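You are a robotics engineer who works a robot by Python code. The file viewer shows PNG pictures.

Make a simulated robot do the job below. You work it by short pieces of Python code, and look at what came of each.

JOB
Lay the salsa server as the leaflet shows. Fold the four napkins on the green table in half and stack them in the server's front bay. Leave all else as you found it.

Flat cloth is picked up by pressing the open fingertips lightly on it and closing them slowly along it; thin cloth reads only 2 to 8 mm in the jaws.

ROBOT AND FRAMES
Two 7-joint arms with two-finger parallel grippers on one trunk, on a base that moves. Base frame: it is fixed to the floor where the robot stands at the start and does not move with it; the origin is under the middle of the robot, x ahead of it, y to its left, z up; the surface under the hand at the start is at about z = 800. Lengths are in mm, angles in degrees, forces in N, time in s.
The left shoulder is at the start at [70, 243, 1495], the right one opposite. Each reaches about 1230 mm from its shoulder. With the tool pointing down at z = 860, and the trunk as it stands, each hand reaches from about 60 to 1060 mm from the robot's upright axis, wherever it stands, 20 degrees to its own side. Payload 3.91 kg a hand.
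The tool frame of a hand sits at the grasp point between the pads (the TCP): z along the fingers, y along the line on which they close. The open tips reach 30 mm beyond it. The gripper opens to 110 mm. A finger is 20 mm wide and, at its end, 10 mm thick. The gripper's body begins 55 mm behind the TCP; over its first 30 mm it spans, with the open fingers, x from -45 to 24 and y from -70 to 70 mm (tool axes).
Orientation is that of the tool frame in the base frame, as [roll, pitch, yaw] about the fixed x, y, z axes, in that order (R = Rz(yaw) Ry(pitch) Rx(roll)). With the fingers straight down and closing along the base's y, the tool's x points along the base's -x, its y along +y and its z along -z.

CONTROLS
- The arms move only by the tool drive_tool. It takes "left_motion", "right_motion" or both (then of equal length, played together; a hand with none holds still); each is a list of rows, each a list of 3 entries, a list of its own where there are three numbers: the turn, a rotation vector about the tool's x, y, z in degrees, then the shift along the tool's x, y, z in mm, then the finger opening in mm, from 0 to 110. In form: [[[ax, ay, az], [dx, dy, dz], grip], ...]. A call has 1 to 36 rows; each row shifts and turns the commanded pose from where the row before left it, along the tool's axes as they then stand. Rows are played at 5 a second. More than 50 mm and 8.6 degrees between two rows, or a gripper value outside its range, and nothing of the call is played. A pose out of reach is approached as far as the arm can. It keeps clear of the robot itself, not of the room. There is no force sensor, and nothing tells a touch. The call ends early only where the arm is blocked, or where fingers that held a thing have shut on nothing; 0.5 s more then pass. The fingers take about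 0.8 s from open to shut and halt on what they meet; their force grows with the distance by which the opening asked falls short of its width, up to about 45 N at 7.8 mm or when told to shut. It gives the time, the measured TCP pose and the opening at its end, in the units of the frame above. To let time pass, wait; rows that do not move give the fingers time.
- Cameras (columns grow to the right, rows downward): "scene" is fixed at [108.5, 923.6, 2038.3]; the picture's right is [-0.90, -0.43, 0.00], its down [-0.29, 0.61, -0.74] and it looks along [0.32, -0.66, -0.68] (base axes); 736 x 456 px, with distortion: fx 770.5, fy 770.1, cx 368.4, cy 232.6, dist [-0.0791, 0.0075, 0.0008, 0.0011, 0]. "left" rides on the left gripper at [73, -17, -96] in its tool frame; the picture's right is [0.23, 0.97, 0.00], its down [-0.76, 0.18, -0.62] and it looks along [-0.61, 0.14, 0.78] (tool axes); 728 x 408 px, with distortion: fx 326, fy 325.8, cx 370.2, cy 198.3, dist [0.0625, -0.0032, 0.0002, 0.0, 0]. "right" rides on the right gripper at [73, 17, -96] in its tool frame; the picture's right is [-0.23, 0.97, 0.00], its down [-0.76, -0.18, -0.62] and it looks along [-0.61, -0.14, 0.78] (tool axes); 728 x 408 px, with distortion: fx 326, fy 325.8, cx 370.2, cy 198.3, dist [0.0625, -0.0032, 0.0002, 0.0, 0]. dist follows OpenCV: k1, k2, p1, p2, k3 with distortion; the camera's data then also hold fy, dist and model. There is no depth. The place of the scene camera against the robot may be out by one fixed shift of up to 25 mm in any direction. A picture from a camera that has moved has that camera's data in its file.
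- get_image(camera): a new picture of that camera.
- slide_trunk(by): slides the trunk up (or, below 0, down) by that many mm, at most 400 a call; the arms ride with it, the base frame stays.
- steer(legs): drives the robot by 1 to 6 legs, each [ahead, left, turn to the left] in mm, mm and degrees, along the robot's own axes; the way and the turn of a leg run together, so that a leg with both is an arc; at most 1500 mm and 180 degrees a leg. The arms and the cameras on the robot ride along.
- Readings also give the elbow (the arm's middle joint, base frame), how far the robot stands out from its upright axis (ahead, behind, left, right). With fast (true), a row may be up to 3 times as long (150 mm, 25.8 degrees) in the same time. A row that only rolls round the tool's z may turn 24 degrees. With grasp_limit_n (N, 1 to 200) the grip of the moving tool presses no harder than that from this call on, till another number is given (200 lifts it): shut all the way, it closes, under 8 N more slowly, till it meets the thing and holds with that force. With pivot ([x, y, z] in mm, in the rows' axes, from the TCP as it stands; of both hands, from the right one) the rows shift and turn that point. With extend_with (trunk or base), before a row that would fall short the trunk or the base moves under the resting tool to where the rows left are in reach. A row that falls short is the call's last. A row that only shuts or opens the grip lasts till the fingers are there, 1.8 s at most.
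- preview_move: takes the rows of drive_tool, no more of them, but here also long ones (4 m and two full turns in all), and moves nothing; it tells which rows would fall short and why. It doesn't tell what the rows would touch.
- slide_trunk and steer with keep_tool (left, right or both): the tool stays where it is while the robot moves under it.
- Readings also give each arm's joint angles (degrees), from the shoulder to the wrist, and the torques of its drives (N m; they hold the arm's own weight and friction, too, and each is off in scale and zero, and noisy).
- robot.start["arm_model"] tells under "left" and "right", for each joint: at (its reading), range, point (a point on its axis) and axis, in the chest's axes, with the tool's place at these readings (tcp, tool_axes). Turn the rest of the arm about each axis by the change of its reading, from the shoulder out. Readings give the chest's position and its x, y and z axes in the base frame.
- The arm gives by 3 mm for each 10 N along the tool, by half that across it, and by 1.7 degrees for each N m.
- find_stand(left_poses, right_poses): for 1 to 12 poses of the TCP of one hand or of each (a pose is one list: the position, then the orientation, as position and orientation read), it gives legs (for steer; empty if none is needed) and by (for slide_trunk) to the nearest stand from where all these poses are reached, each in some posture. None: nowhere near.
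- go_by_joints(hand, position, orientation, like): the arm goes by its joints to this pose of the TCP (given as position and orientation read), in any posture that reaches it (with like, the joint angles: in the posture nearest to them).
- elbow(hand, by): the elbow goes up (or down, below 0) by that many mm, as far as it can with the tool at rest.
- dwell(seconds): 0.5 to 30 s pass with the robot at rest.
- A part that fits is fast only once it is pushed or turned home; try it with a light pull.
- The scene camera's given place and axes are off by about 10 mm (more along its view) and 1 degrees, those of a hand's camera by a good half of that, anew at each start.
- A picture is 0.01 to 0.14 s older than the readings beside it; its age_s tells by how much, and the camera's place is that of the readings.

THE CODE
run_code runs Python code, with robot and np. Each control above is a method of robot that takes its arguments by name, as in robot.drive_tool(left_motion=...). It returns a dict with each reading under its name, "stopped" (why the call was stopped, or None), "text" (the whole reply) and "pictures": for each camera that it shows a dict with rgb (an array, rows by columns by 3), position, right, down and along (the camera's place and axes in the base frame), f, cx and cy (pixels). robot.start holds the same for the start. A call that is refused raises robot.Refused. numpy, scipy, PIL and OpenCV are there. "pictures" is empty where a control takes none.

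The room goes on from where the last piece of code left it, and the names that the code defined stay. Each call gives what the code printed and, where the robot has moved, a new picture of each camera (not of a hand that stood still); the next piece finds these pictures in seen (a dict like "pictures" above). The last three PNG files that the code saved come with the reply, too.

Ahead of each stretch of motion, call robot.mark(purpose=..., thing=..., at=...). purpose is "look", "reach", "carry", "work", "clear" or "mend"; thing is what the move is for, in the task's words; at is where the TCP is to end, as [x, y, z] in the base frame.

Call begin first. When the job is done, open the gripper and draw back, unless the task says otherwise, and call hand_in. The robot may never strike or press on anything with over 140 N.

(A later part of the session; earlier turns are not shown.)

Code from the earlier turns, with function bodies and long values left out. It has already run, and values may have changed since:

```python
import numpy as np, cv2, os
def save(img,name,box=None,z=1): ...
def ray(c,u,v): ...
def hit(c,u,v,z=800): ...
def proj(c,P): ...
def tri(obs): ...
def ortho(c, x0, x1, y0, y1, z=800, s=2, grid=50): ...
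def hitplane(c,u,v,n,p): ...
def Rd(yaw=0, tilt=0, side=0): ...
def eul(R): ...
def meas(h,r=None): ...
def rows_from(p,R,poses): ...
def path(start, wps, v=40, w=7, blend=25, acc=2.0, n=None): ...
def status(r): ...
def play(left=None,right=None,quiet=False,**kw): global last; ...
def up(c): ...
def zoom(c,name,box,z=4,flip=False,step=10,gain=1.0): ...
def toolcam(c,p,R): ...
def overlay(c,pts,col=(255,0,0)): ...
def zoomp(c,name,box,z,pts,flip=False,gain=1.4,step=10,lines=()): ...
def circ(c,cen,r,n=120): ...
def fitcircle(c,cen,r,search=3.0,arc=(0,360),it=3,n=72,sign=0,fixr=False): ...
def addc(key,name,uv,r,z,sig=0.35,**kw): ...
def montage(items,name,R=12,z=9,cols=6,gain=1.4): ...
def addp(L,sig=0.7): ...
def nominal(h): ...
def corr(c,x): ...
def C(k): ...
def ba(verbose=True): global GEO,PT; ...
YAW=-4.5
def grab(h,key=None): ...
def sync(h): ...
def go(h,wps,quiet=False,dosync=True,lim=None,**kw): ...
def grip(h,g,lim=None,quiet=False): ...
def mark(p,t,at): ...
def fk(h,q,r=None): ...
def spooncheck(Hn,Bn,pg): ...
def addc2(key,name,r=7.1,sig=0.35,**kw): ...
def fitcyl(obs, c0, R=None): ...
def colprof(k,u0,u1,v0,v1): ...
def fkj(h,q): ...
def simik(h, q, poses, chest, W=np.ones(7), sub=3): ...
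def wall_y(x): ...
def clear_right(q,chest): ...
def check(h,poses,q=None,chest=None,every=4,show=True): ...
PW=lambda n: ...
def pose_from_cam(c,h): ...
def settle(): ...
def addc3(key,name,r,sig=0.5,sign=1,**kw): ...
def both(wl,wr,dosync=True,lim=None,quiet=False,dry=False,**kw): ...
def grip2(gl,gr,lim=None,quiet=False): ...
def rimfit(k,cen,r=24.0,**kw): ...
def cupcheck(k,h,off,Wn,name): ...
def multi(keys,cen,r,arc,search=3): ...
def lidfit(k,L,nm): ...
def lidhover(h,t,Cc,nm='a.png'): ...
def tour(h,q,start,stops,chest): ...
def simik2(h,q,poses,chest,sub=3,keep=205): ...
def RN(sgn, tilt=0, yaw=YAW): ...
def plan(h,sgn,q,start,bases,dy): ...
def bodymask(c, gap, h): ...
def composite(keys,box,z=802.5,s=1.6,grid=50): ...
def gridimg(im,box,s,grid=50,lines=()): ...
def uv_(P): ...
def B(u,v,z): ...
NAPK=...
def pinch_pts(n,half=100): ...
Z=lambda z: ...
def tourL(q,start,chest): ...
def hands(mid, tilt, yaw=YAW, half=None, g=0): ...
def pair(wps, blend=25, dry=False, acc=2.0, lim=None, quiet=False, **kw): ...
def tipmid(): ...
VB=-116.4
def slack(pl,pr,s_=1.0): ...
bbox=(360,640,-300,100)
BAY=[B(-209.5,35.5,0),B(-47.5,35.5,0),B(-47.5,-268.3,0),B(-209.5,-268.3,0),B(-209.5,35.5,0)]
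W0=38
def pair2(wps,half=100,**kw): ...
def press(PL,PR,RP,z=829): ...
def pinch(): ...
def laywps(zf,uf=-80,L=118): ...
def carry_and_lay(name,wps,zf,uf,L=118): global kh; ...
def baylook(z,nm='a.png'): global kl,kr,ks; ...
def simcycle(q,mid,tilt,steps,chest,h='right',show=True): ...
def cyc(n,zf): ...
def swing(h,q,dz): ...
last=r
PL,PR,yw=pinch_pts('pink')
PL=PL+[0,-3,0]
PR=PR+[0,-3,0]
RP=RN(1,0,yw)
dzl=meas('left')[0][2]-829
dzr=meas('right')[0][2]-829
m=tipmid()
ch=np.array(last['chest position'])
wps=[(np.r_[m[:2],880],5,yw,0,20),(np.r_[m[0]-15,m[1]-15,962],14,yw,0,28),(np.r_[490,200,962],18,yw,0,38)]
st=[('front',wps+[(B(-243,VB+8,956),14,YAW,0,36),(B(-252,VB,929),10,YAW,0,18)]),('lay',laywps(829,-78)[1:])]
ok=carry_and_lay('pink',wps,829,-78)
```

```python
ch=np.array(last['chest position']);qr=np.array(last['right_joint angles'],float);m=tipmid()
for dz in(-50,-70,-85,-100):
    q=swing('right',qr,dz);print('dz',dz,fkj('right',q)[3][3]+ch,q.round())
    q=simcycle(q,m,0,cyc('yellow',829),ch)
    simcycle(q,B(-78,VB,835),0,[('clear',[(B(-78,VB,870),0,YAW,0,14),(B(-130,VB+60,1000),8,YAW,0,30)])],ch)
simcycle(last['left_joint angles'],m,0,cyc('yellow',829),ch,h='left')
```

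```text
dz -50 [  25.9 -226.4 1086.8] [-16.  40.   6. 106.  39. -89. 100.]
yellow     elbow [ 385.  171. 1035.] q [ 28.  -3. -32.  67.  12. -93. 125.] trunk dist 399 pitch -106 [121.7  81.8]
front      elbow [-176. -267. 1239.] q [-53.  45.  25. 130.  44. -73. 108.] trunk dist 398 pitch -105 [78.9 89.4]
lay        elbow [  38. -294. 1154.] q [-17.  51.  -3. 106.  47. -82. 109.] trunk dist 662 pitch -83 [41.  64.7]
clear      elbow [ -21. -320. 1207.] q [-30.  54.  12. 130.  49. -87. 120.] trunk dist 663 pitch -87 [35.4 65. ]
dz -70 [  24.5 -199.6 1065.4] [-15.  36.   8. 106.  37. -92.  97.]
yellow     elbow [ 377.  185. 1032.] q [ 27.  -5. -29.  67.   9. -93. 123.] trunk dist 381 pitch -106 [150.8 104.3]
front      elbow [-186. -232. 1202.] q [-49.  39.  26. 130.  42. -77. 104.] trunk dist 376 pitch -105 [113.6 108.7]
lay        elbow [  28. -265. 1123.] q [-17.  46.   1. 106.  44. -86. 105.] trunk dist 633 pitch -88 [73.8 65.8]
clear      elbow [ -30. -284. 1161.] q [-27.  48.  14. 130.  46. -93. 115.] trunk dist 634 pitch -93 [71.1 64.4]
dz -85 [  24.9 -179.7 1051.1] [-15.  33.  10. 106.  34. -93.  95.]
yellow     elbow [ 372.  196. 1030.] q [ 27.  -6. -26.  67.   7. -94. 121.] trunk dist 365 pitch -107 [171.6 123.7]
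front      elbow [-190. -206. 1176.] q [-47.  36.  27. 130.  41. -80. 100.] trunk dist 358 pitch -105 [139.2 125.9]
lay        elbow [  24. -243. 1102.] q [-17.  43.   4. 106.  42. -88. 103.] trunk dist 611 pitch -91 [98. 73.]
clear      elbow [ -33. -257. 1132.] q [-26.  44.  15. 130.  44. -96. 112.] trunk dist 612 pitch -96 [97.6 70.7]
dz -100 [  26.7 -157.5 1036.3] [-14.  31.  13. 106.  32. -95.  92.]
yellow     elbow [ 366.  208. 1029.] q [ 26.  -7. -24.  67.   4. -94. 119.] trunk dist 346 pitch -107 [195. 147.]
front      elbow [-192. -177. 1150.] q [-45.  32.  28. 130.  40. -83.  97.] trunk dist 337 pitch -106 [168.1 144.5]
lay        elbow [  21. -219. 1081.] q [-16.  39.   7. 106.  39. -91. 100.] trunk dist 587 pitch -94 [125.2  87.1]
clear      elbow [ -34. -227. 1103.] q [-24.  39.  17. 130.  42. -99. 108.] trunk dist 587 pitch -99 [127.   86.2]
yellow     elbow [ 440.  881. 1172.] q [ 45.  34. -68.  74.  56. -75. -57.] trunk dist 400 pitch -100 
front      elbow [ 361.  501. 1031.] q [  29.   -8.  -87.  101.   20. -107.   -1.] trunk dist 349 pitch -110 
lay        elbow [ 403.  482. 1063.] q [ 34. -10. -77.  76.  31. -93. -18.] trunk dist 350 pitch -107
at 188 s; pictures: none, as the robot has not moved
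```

```python
mark('clear','pink napkin',B(-80,VB-100,895))
grip2(22,22,quiet=True)
r=robot.elbow(hand='right',by=-72);last=r;status(r)
sync('left');sync('right')
PL,PR,yw=pinch_pts('yellow');PL=PL+[0,-3,0];PR=PR+[0,-3,0];mP=(PL+PR)/2
m=tipmid();print(m)
pl,pr=pair2([(m+Z(35),0,YAW,26,14),(m+[-12,25,100],8,YAW,W0,28),(np.r_[570,200,928],10,YAW,W0,42),(mP+[-25,-40,905],5,yw,W0,42),(mP+Z(870),0,yw,W0,26)],blend=45)
for a,b in zip(pl,pr): print(a[0].round(),b[0].round(),round(a[2]))
```

```text
t 189.6 stopped None
left [544.   -0.3 858.6] err [ 0.2  0.3 -0.4] rot 0.2 gap 21.8 elbow [420.0, 492.0, 1076.0] j [36.7, -9.6, -80.0, 74.7, 34.0, -90.6, -15.6]
right [ 527.1 -198.3  858.2] err [-1.2 -0.3 -0.8] rot 0.2 gap 21.8 elbow [19.9, -197.0, 1072.0] j [-15.3, 37.2, 7.7, 105.3, 37.4, -90.9, 97.7]
out [570.0, 270.0, 310.0, 670.0] trunk [-940.0, 0.0] base [26.7, 374.9, -0.4]
[535.5 -99.3 828.4]
5 [530.4  30.4 949.5] elbow [ 442.   526.3 1082.5] q [ 38.7  -5.  -80.7  90.7  30.8 -99.   -9.5] 
11 [567.  264.1 957.6] elbow [ 433.9  755.4 1093.7] q [ 38.6  19.4 -77.  111.5  33.2 -97.2 -13.8] 
17 [715.1 457.3 944.4] elbow [ 426.1  887.5 1163.2] q [ 42.6  34.5 -69.7 103.8  45.5 -85.8 -32. ] 
23 [842.  606.  903.7] elbow [ 442.8  904.7 1196.6] q [ 46.8  36.6 -66.8  82.2  57.3 -80.4 -53.5] 
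24 [844.9 610.3 900. ] elbow [ 444.   903.1 1196.4] q [ 46.9  36.4 -66.8  81.1  57.7 -80.4 -54.3] 
right end (array([  27.9,   -3.6,  -28.7,   74.4,   10.5, -100.9,  123.8]), array([ 383.5,  176. , 1035.3])) [143.7  98.3]
25 every row is in reach
[544.  -0. 862.] [ 527. -198.  862.] 22
[544.   0. 872.] [ 527. -199.  872.] 24
[543.   1. 887.] [ 527. -198.  887.] 25
[540.   6. 906.] [ 524. -193.  906.] 28
[534.  15. 930.] [ 519. -185.  930.] 33
[530.  31. 950.] [ 515. -168.  950.] 37
[533.  62. 958.] [ 518. -138.  958.] 38
[540. 102. 958.] [524. -97. 958.] 38
[547. 143. 958.] [531. -57. 958.] 38
[553. 183. 958.] [538. -16. 958.] 38
[560. 224. 958.] [544.  25. 958.] 38
[567. 265. 958.] [551.  65. 958.] 38
[581. 302. 957.] [565. 103. 957.] 38
[604. 335. 955.] [588. 136. 955.] 38
[632. 366. 952.] [616. 166. 952.] 38
[660. 396. 950.] [644. 197. 950.] 38
[687. 427. 947.] [671. 228. 947.] 38
[715. 458. 944.] [699. 259. 944.] 38
[743. 489. 942.] [727. 289. 942.] 38
[771. 519. 939.] [755. 320. 939.] 38
[798. 550. 936.] [782. 350. 936.] 38
[819. 575. 928.] [803. 375. 928.] 38
[833. 594. 915.] [817. 395. 915.] 38
[842. 607. 904.] [826. 407. 904.] 38
[845. 611. 900.] [829. 412. 900.] 38
at 190 s; pictures: scene, right, left
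```

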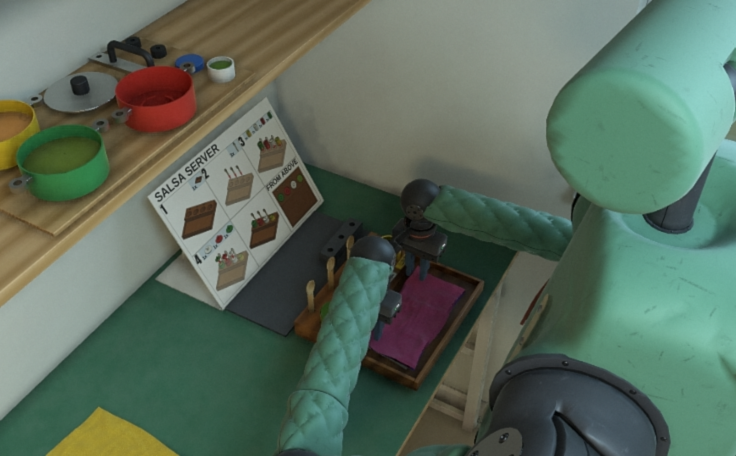

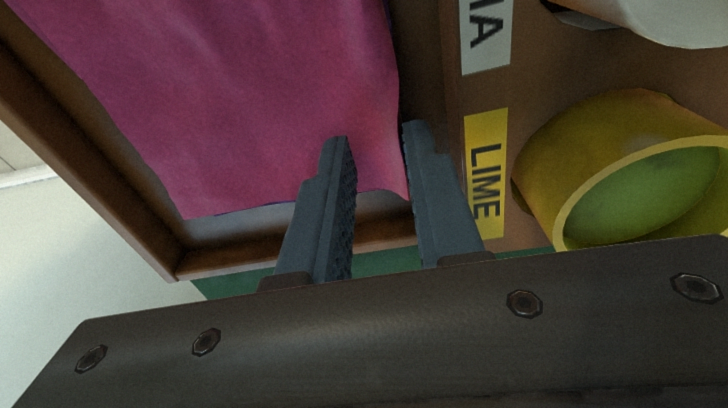

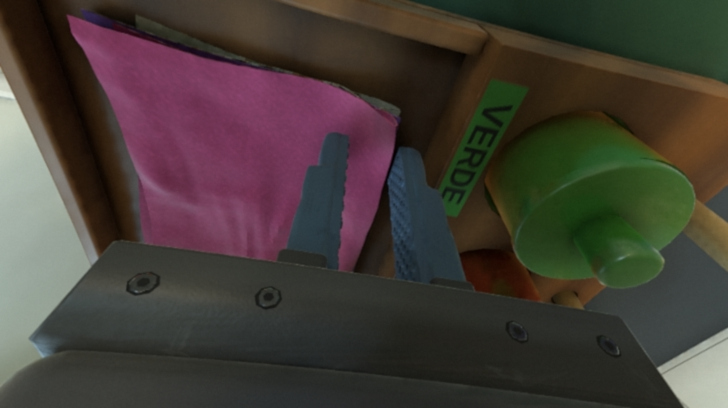

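```python
mark('reach','yellow napkin',mP+Z(900))
r=play(left=pl,right=pr)
kr=grab('right');kl=grab('left');ks=grab('scene')
box=(660,1020,330,700)
c=np.array(NAPK['yellow']);print(c)
ln=[list(c)+[c[0]],[PL[:2],PR[:2]]]
save(gridimg(composite([kr,kl,ks],box,s=2.5),box,2.5,lines=ln),'a.png')
save(gridimg(composite([ks],bbox,z=826,s=3),bbox,3,lines=[BAY]),'c.png')
```

```text
t 195.8 stopped None
left [844.6 611.  901.2] err [-0.4  0.1  1.2] rot 0.4 gap 37.9 elbow [445.0, 910.0, 1194.0] j [47.0, 36.2, -66.3, 82.3, 56.6, -80.9, -53.2]
right [829.6 411.1 901.6] err [ 0.8 -0.5  1.6] rot 0.3 gap 37.9 elbow [379.0, 178.0, 1033.0] j [27.7, -2.9, -28.1, 76.1, 10.1, -101.2, 123.1]
out [870.0, 270.0, 640.0, 310.0] trunk [-940.0, 0.0] base [26.8, 375.0, -0.4]
picture r48
picture l31
picture s16
[[972.  628.5]
 [952.  379.5]
 [701.5 400. ]
 [722.  649. ]]
at 196 s; pictures: scene, right, left, a.png, c.png
```

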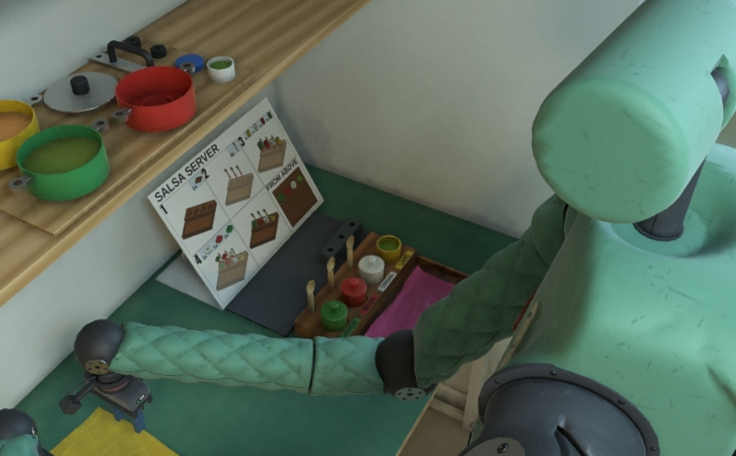

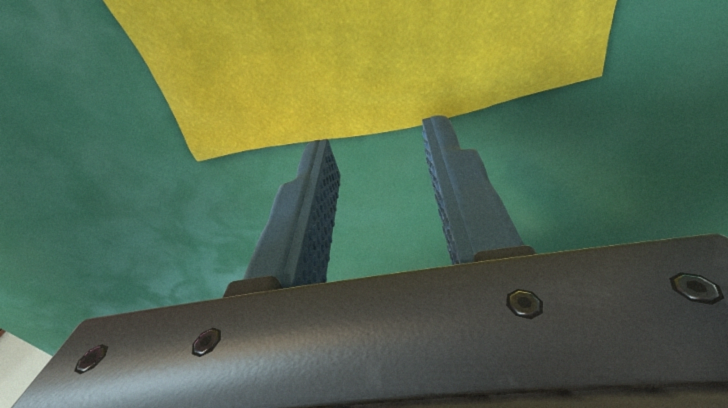

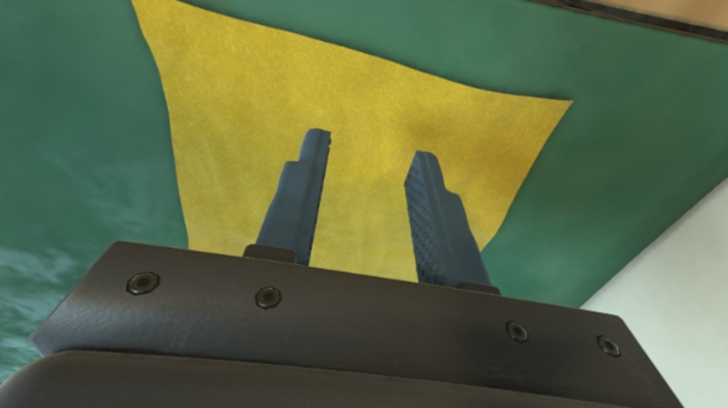

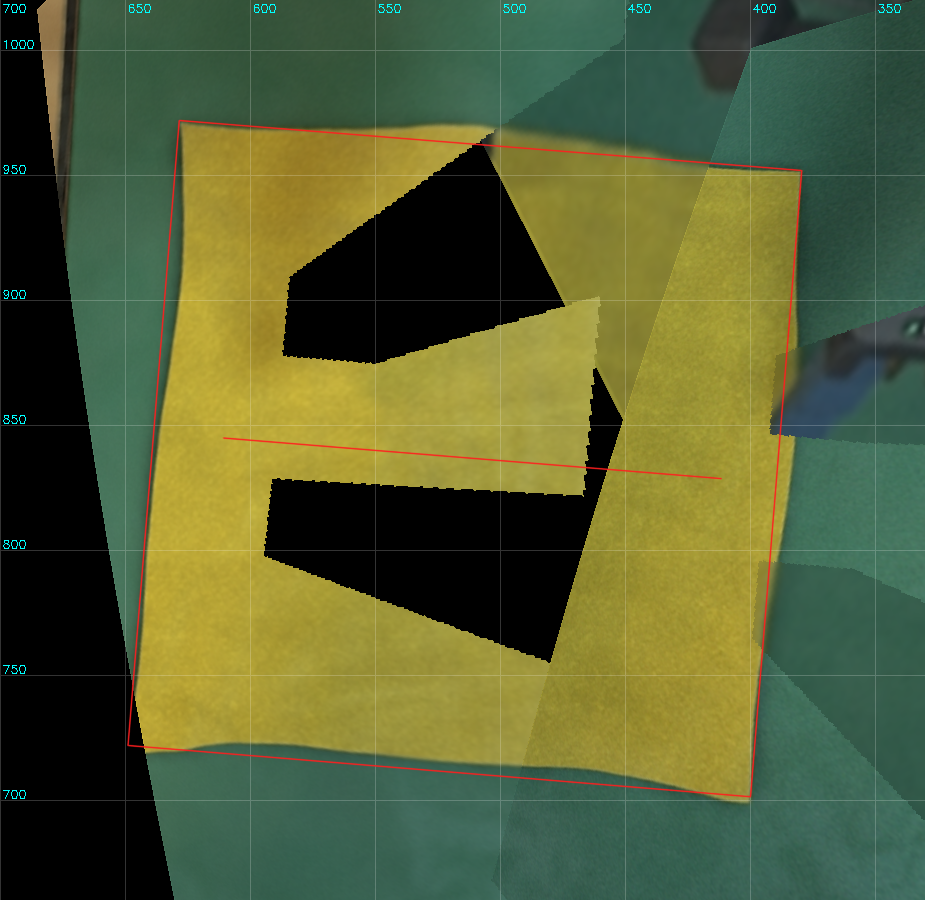

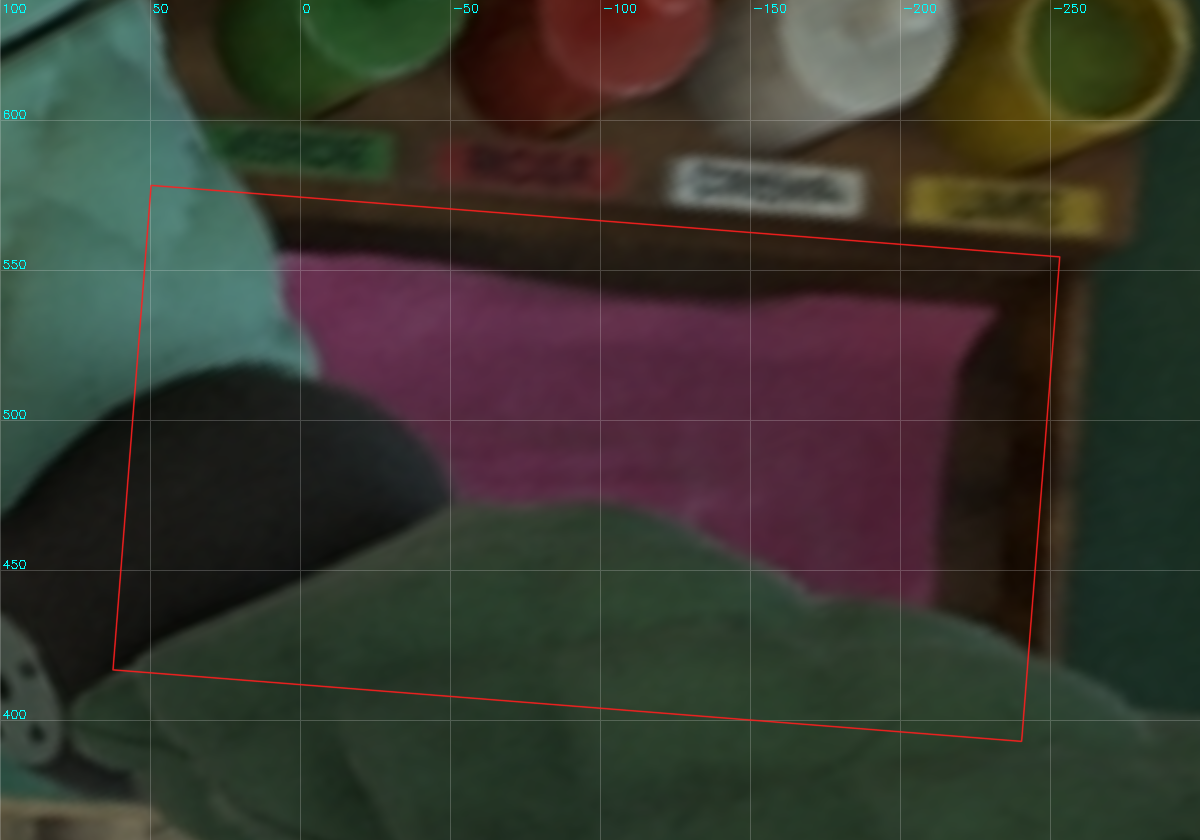

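```python
PL=PL+[0,-1,0];PR=PR+[-0.7,-1,0]
RP=RN(1,0,yw)
mark('reach','yellow napkin',PL+Z(831))
press(PL,PR,RP)
dzl=meas('left')[0][2]-829;dzr=meas('right')[0][2]-829;print(dzl,dzr)
if min(dzl,dzr)>0.8:
    mark('work','yellow napkin',PL+Z(831))
    r=pinch()
m=tipmid();ch=np.array(last['chest position'])
wps=[(np.r_[m[:2],880],5,yw,0,20),(np.r_[m[0]-25,m[1]-15,962],14,yw,0,28),(np.r_[520,200,962],18,yw,0,38)]
st=[('front',wps+[(B(-243,VB+8,956),14,YAW,0,36),(B(-252,VB,929),10,YAW,0,18)]),('lay',laywps(834,-78)[1:])]
q=simcycle(last['right_joint angles'],m,0,st,ch)
q=simcycle(last['left_joint angles'],m,0,st,ch,h='left')
# height of the wrists while under the shelf
pl,pr=pair(wps,dry=True,blend=40)
for h,pp in(('left',pl),('right',pr)):
    o=simik2(h,last[h+'_joint angles'],pp,ch)
    print(h,[tuple((fkj(h,x[0])[3][5]+ch).round()) for x in o[2:14:2]])
```

```text
t 197.5 stopped None
left [844.7 609.5 831.1] err [-0.3 -0.4  2.1] rot 0.4 gap 37.9 elbow [444.0, 886.0, 1172.0] j [45.0, 33.2, -68.2, 75.1, 55.1, -75.2, -55.6]
right [828.5 410.2 831.1] err [ 0.4 -0.4  2.1] rot 0.3 gap 37.9 elbow [371.0, 185.0, 1030.0] j [26.8, -3.6, -28.0, 68.7, 8.9, -93.5, 121.9]
out [880.0, 270.0, 610.0, 310.0] trunk [-940.0, 0.0] base [26.7, 374.9, -0.4]
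[-1.7 -1.  -2.2 -1.1 -0.1 -0.   0. ] [-1.7  0.3 -0.4 -1.9  0.1  0.2 -0. ]
2.1000000000000227 2.1000000000000227
t 201.2 stopped None
left [845.6 609.8 831. ] err [ 0.6 -0.1  2. ] rot 0.2 gap 1.9 elbow [445.1, 885.0, 1171.0] j [45.1, 33.1, -68.0, 74.9, 55.5, -75.5, -55.5]
right [829.3 410.7 831.1] err [1.2 0.1 2.1] rot 0.1 gap 1.9 elbow [374.0, 181.0, 1030.0] j [27.2, -3.2, -28.6, 68.6, 9.9, -93.5, 122.4]
out [880.0, 270.0, 610.0, 310.0] trunk [-940.0, 0.0] base [26.7, 374.9, -0.4]
front      elbow [-186. -225. 1213.] q [-51.  40.  27. 130.  44. -76. 103.] trunk dist 380 pitch -105 [120.8 118. ]
lay        elbow [  30. -262. 1134.] q [-18.  47.   1. 106.  45. -84. 105.] trunk dist 642 pitch -86 [77.5 75. ]
front      elbow [ 363.  502. 1034.] q [  29.   -9.  -87.   99.   20. -107.   -1.] trunk dist 343 pitch -109 
lay        elbow [ 405.  483. 1066.] q [ 34. -11. -77.  74.  31. -93. -17.] trunk dist 344 pitch -107 
5 [834.7 606.5 928.5] elbow [ 433.6  935.9 1200.8] q [ 45.9  39.1 -66.5  89.2  52.8 -77.8 -48.7] 
11 [723.3 506.  990.9] elbow [ 413.8  942.6 1186.8] q [ 43.   40.  -68.3 110.6  41.1 -83.6 -30.8] 
17 [569.1 350.9 990.6] elbow [ 417.8  844.5 1113.1] q [ 38.   28.1 -76.1 121.2  27.5 -96.3 -14.2] 
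20 [518.9 300.5 990.5] elbow [ 416.1  796.7 1087.6] q [  36.3   22.7  -79.4  122.2   23.2 -100.8   -9.8] 
right end (array([-15.5,  28.8, -11.2, 135.8,  15.6, -96.3, 122. ]), array([  14.5, -117.6, 1024.1])) [239.8 191.8]
21 every row is in reach
left [(np.float64(828.0), np.float64(611.0), np.float64(1060.0)), (np.float64(817.0), np.float64(610.0), np.float64(1099.0)), (np.float64(786.0), np.float64(605.0), np.float64(1144.0)), (np.float64(744.0), np.float64(585.0), np.float64(1177.0)), (np.float64(692.0), np.float64(536.0), np.float64(1179.0)), (np.float64(639.0), np.float64(484.0), np.float64(1178.0))]
right [(np.float64(811.0), np.float64(411.0), np.float64(1060.0)), (np.float64(801.0), np.float64(411.0), np.float64(1099.0)), (np.float64(770.0), np.float64(406.0), np.float64(1144.0)), (np.float64(728.0), np.float64(386.0), np.float64(1177.0)), (np.float64(676.0), np.float64(336.0), np.float64(1179.0)), (np.float64(623.0), np.float64(285.0), np.float64(1178.0))]
at 201 s; pictures: scene, right, left
```

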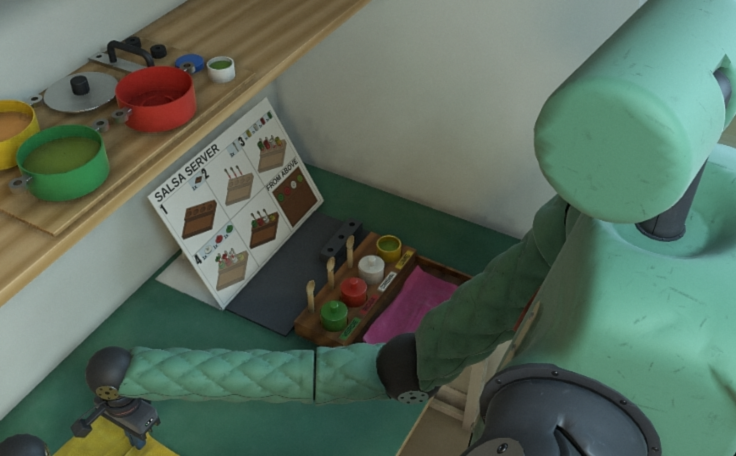

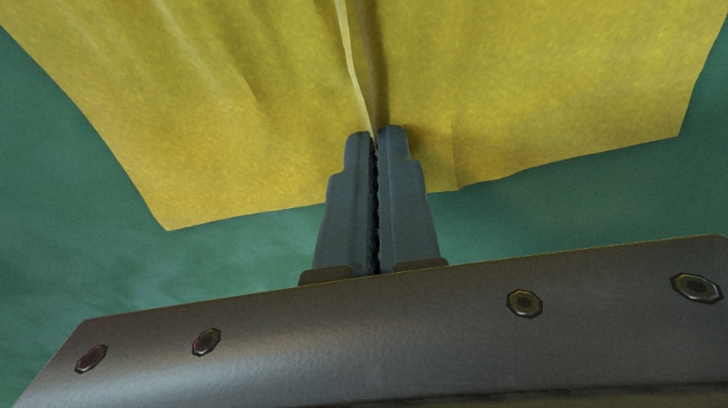

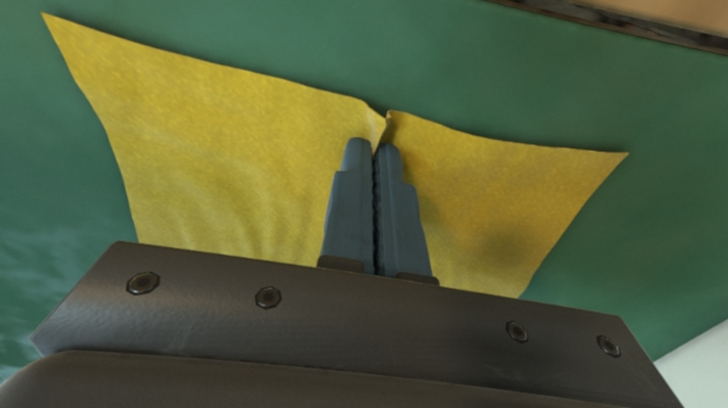

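```python
ok=carry_and_lay('yellow',wps,833,-78);print(ok)
baylook(830)
save(np.vstack([C(kh[0])['rgb'],C(kh[1])['rgb']]),'b.png')
```

```text
5 [833.5 605.9 932.5] elbow [ 432.5  938.  1201.9] q [ 46.   39.3 -66.5  90.   52.5 -77.8 -48.3] 
11 [714.6 497.2 990.9] elbow [ 413.9  939.1 1183.3] q [ 42.7  39.5 -68.6 111.5  40.4 -84.2 -29.8] 
17 [556.  337.8 990.6] elbow [ 417.8  832.7 1106.4] q [ 37.6  26.8 -76.9 121.6  26.4 -97.5 -13. ] 
23 [443.5 156.8 987.7] elbow [ 410.7  644.6 1048.3] q [  33.7    6.3  -84.1  114.4   19.8 -107.6   -3.9] 
29 [366.4  15.6 962.5] elbow [ 365.1  502.9 1034.6] q [  29.    -8.7  -87.5   99.9   19.3 -107.5   -0.7] 
30 [365.3  14.5 958.5] elbow [ 363.   502.5 1033.5] q [  28.8   -8.8  -87.4   99.4   19.6 -107.2   -0.9] 
right end (array([-50.9,  40. ,  27.4, 129.5,  43.8, -75.9, 102.8]), array([-186. , -224.4, 1212.9])) [120.9 118. ]
31 every row is in reach
t 208.6 stopped None
left [364.9  13.6 957. ] err [-0.3  0.1 -1.5] rot 0.2 gap 1.9 elbow [360.0, 508.0, 1031.0] j [29.1, -7.8, -86.6, 99.9, 19.3, -106.9, -1.5]
right [ 349.7 -183.6  956.7] err [ 0.1  0.3 -1.8] rot 0.2 gap 1.9 elbow [-183.0, -219.0, 1194.0] j [-47.8, 39.1, 25.8, 129.7, 42.3, -78.0, 102.8]
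out [420.0, 290.0, 310.0, 690.0] trunk [-940.0, 0.0] base [26.7, 374.9, -0.4]
picture r49
picture l32
t 212.3 stopped None
left [544.1  -0.4 861.3] err [ 0.3  0.1 -1.7] rot 0.5 gap 1.9 elbow [401.0, 487.0, 1064.1] j [34.0, -10.2, -76.6, 74.9, 30.1, -92.6, -18.0]
right [ 528.6 -197.8  861.4] err [ 0.3  0.2 -1.6] rot 0.2 gap 1.9 elbow [28.0, -250.0, 1118.0] j [-16.0, 45.1, 1.7, 105.4, 43.4, -85.8, 104.0]
out [570.0, 270.0, 310.0, 720.0] trunk [-940.0, 0.0] base [26.7, 374.9, -0.4]
True
picture r50
picture l33
picture s17
at 212 s; pictures: scene, right, left, a.png, b.png
```

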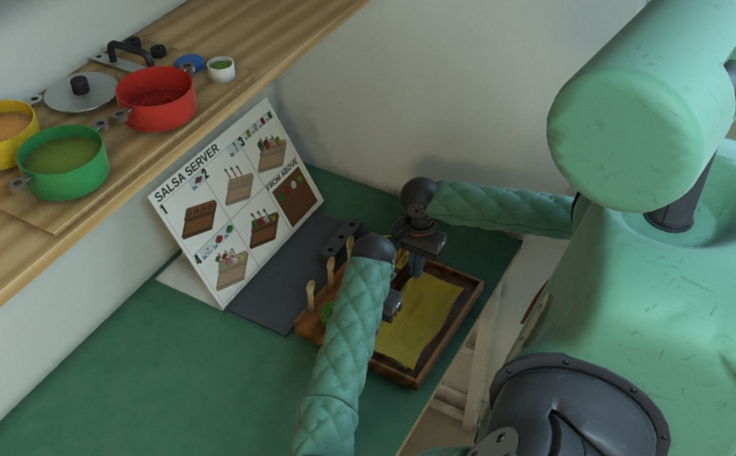

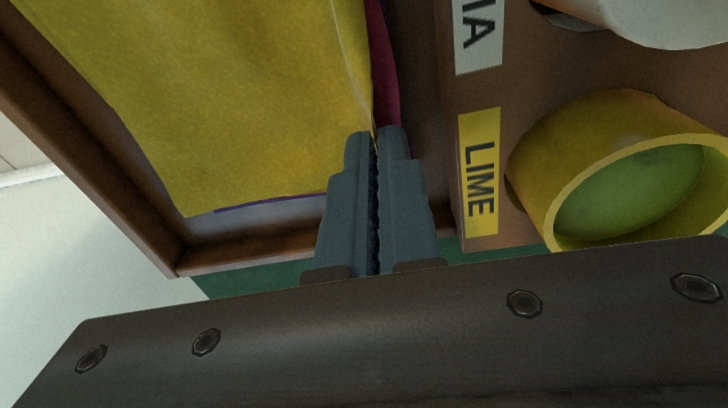

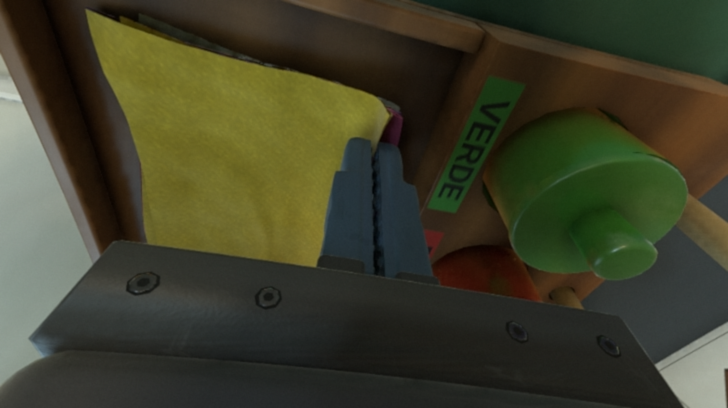

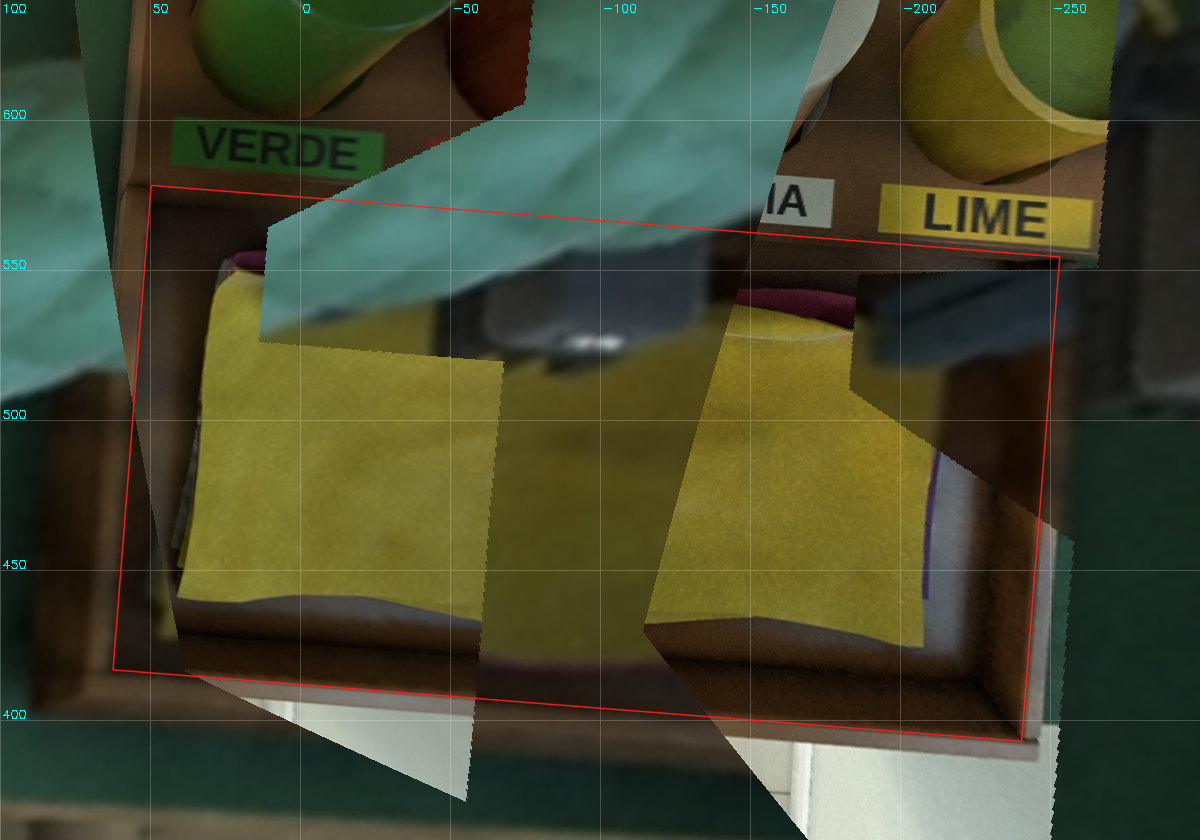

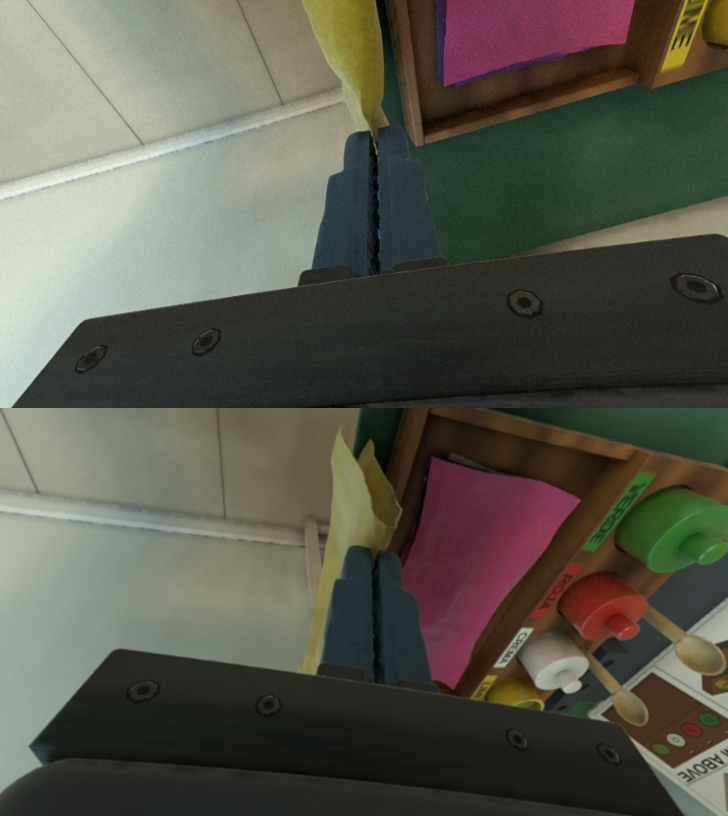

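```python
m=tipmid();end=np.r_[485,-50,1020]
mark('clear','yellow napkin',end+[0,-100,30])
grip2(22,22,quiet=True)
sync('left');sync('right');m=tipmid()
wps=[(m+Z(38),0,YAW,26,14),(end,6,YAW,90,30)]
pl,pr=pair(wps,dry=True,blend=18)
o=simik2('right',last['right_joint angles'],pr,last['chest position']);mg=np.min([clear_right(x[0],np.array(last['chest position'])) for x in o],0)
if mg.min()>35:
    r=play(left=pl,right=pr)
    kr=grab('right');kl=grab('left');ks=grab('scene')
    save(gridimg(composite([kl,kr,ks],bbox,z=826,s=3),bbox,3,lines=[BAY]),'a.png')
    save(cv2.resize(C(kl)['rgb'],None,fx=2,fy=2,interpolation=cv2.INTER_CUBIC),'b.png')
    save(cv2.resize(C(ks)['rgb'],None,fx=2,fy=2,interpolation=cv2.INTER_CUBIC),'c.png')
```

```text
5 [525.6  16.2 950.6] elbow [ 413.8  501.5 1066.5] q [  34.9   -7.7  -75.5   87.8   30.9 -102.   -13.9] 
10 [ 489.6   48.9 1049.8] elbow [ 426.2  519.6 1071.7] q [  36.3   -5.7  -74.7  102.2   30.6 -112.6   -8.6] 
right end (array([-27.3,  48.3,  17.1, 130.2,  49.2, -96.1, 113.9]), array([ -27.9, -286.9, 1165. ])) [67.9 65.6]
11 every row is in reach
t 215.8 stopped None
left [ 489.    48.8 1049.9] err [-0.6 -0.1  0.1] rot 0.4 gap 90.7 elbow [478.0, 539.0, 1115.0] j [44.2, -4.4, -80.8, 101.7, 38.8, -107.9, -1.4]
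right [ 473.9 -148.5 1049.1] err [-0.2 -0.  -0.7] rot 0.1 gap 90.7 elbow [-27.0, -276.0, 1163.0] j [-26.4, 48.2, 17.1, 129.8, 49.0, -96.3, 113.5]
out [540.0, 270.0, 310.0, 760.0] trunk [-940.0, 0.0] base [26.7, 374.9, -0.4]
picture r51
picture l34
picture s18
at 216 s; pictures: scene, right, left, a.png, b.png, c.png
```

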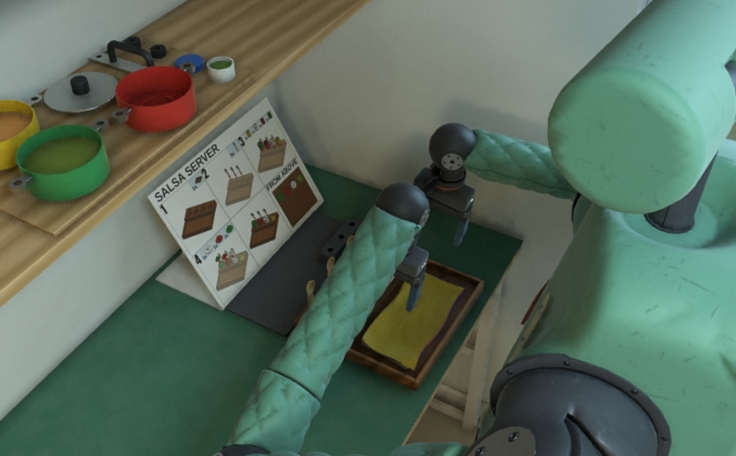

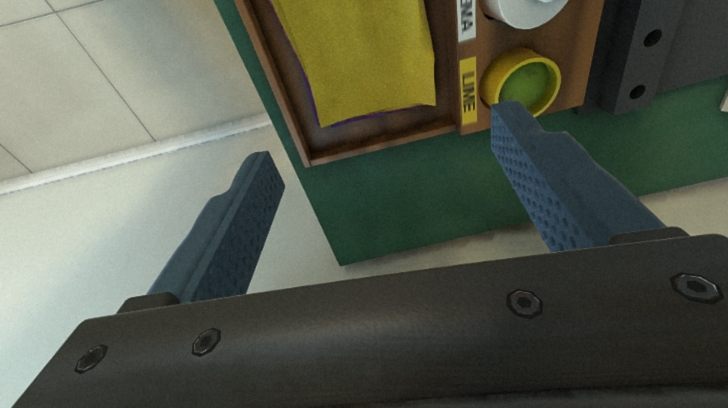

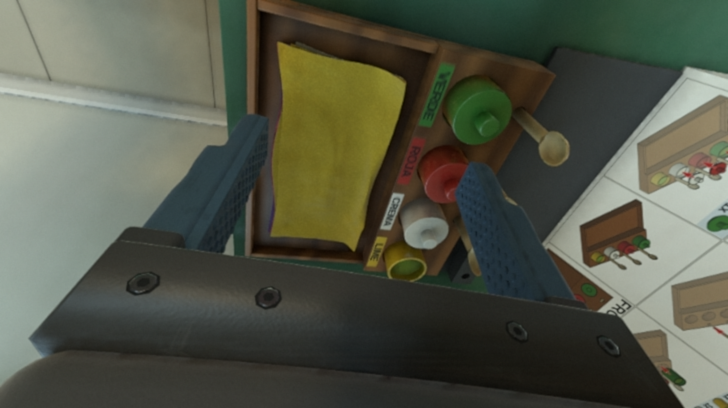

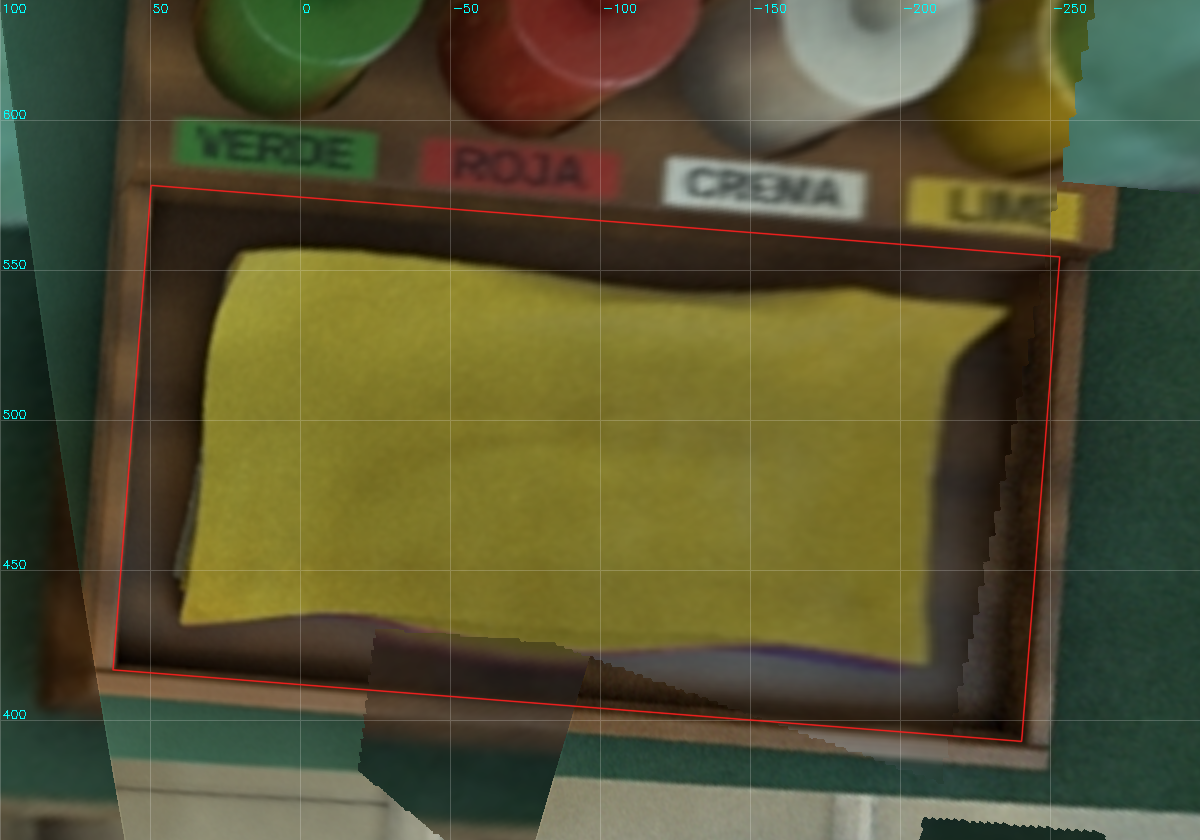

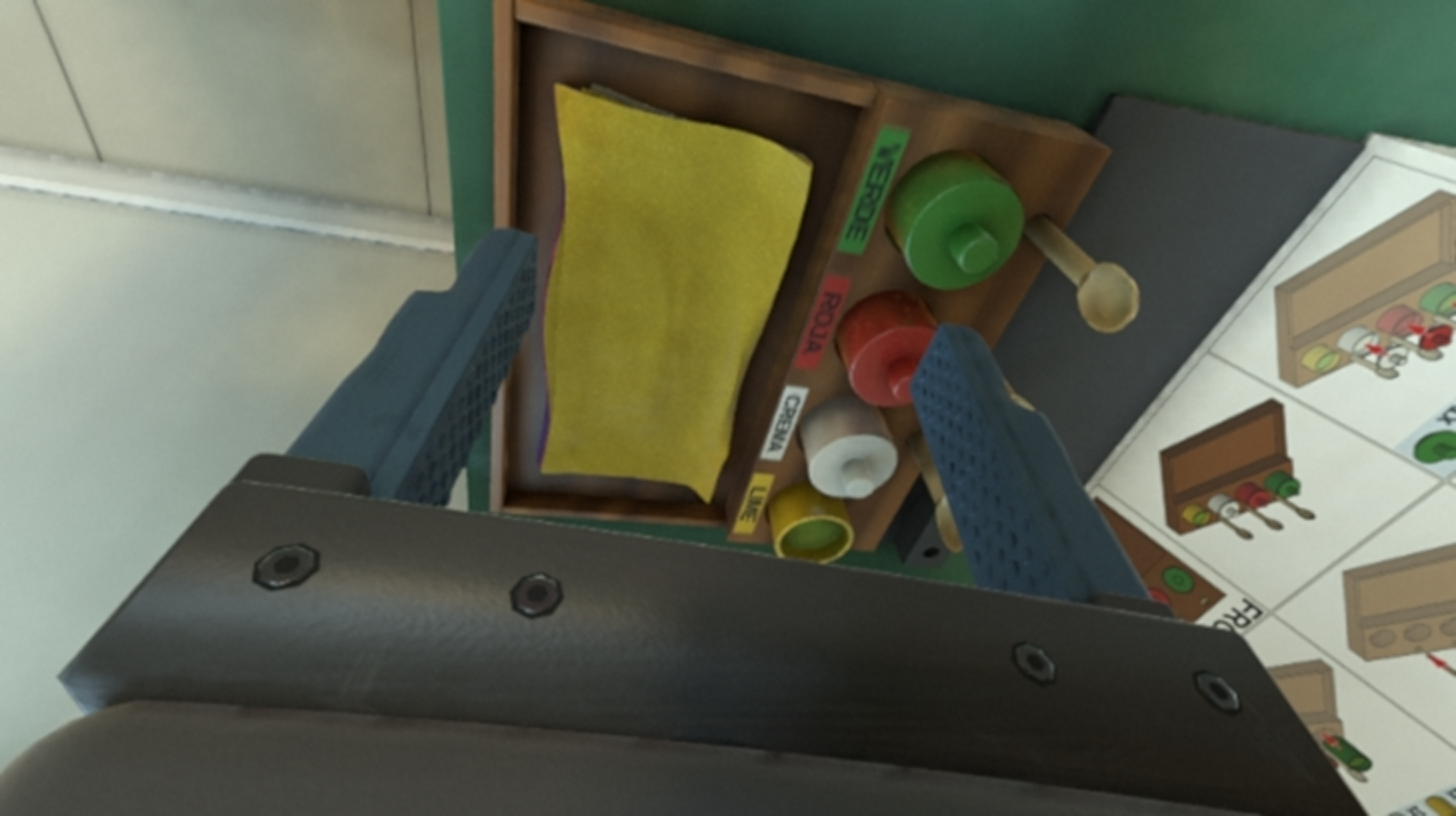

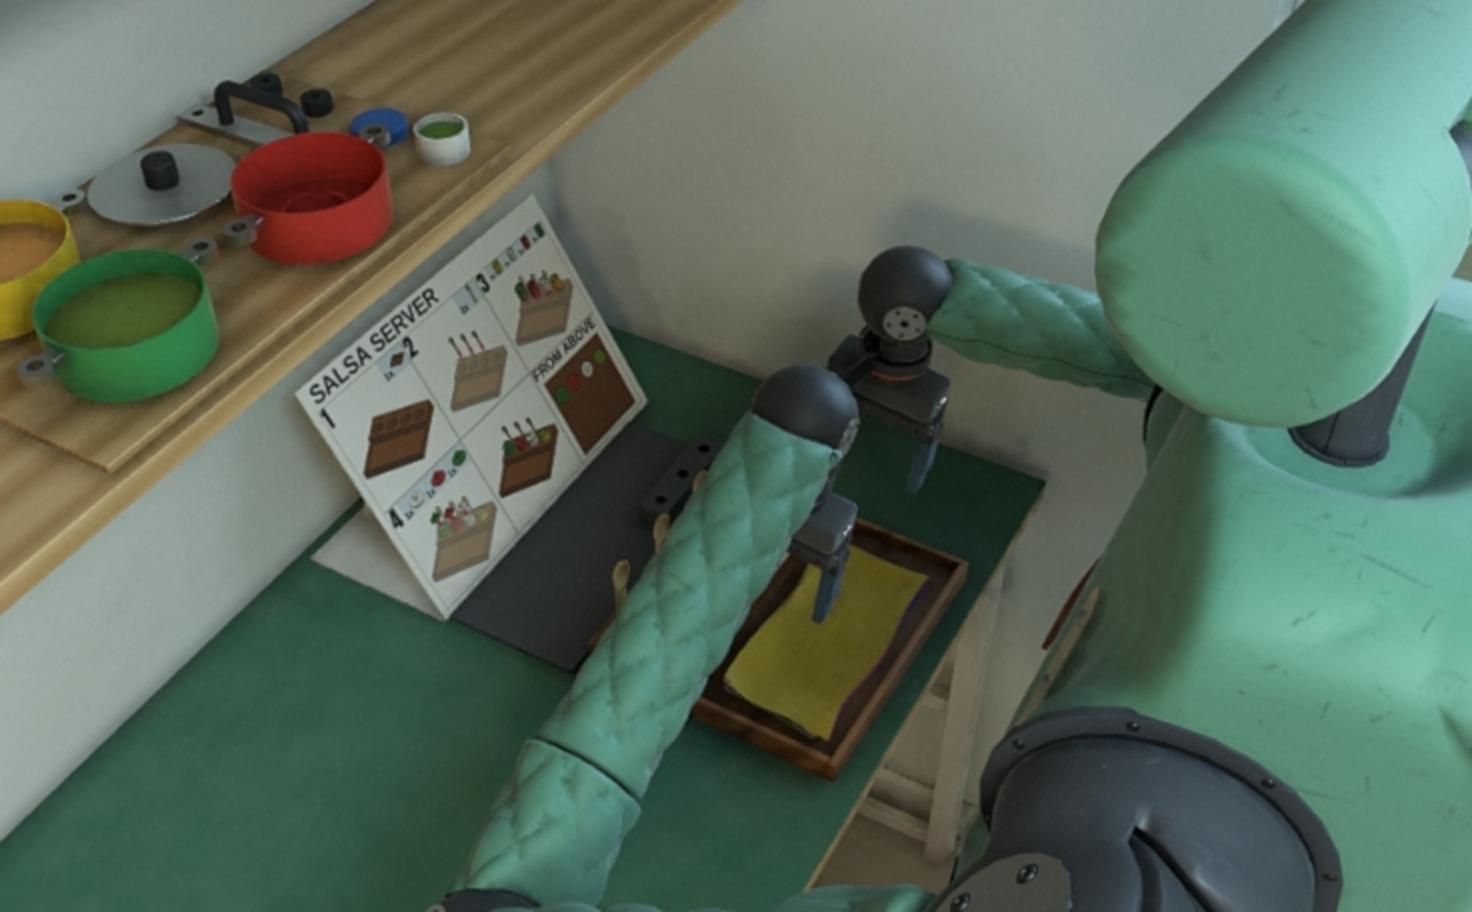

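```python
def ray_(c,u,v):
    K=np.array([[c['f'],0,c['cx']],[0,c.get('fy',c['f']),c['cy']],[0,0,1.]])
    x,y=cv2.undistortPoints(np.array([[[u,v]]],float),K,np.array(c['dist'],float))[0,0]
    d=np.array(c['right'])*x+np.array(c['down'])*y+np.array(c['along']);return np.array(c['position'],float),d/np.linalg.norm(d)
def tri_(obs):
    A=np.zeros((3,3));b=np.zeros(3);rs=[ray_(C(k),*p) for k,p in obs]
    for o,d in rs: M=np.eye(3)-np.outer(d,d);A+=M;b+=M@o
    X=np.linalg.solve(A,b);return X,[round(np.linalg.norm(np.cross(X-o,d)),1) for o,d in rs]
for nm,obs in (('far right',[(kl,(354.5,250.5)),(kr,(435,105))]),('near right',[(kl,(271,235)),(kr,(321,127)),(ks,(463.5,288))]),('near left',[(kl,(277.5,42.5)),(ks,(414.5,369))]),('far left',[(kl,(405.5,82)),(ks,(362,340))])):
    X,e=tri_(obs);print(nm,X,uv_(X),e)
a=C(kr)['rgb'][0:180,230:520];b=C(kl)['rgb'][20:280,240:450]
save(cv2.resize(a,None,fx=4,fy=4,interpolation=cv2.INTER_CUBIC),'a.png')
save(cv2.resize(C(ks)['rgb'][250:400,330:500],None,fx=6,fy=6,interpolation=cv2.INTER_CUBIC),'b.png')
```

```text
far right [ 535.1 -222.9  836. ] [ -69.3 -239.7  836. ] [np.float64(0.4), np.float64(0.4)]
near right [ 418.5 -212.8  821.1] [-186.3 -238.8  821.1] [np.float64(0.9), np.float64(0.4), np.float64(0.8)]
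near left [430.4  35.4 816.8] [-193.9    9.6  816.8] [np.float64(1.5), np.float64(1.5)]
far left [554.8  19.3 825.2] [-68.6   3.2 825.2] [np.float64(1.1), np.float64(1.1)]
at 216 s; pictures: a.png, b.png
```

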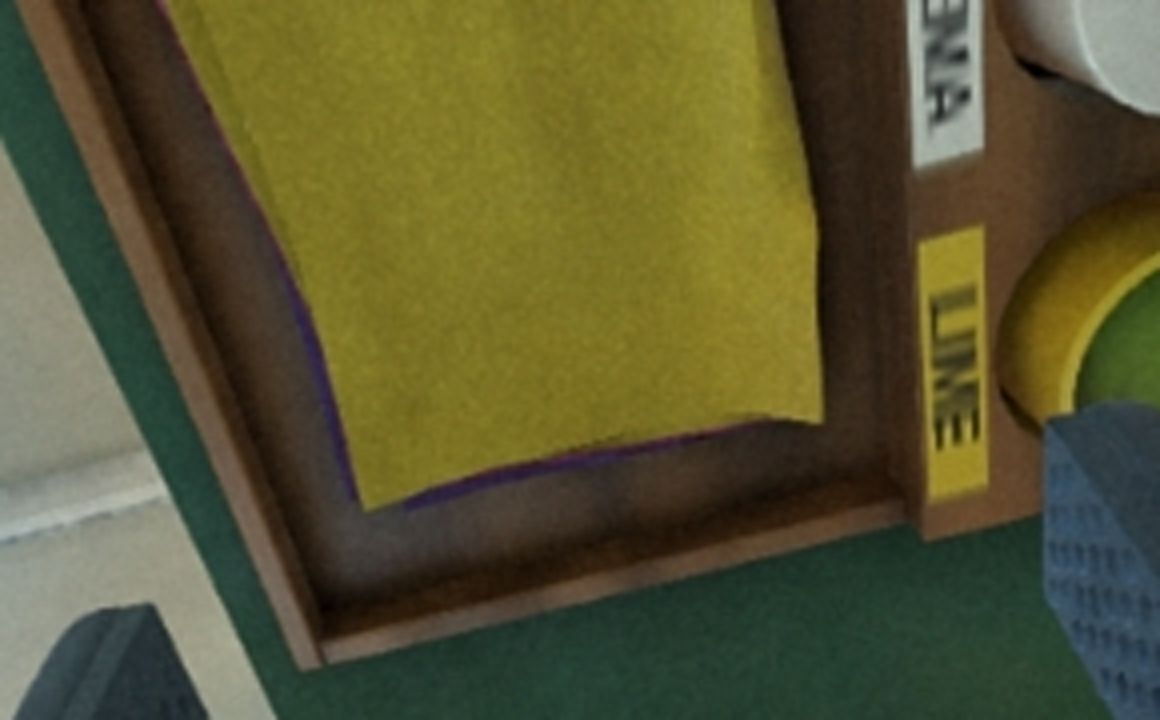

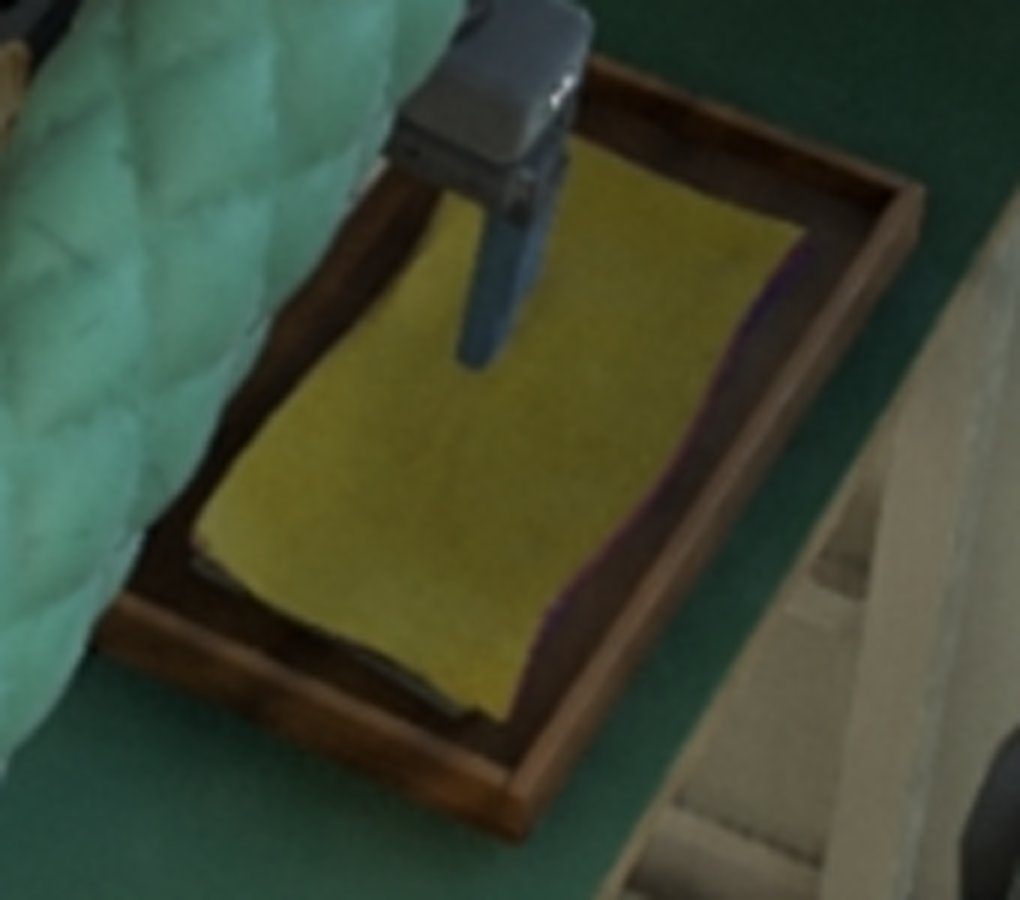

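Request:
hand_in()

```text
Handed in.
```

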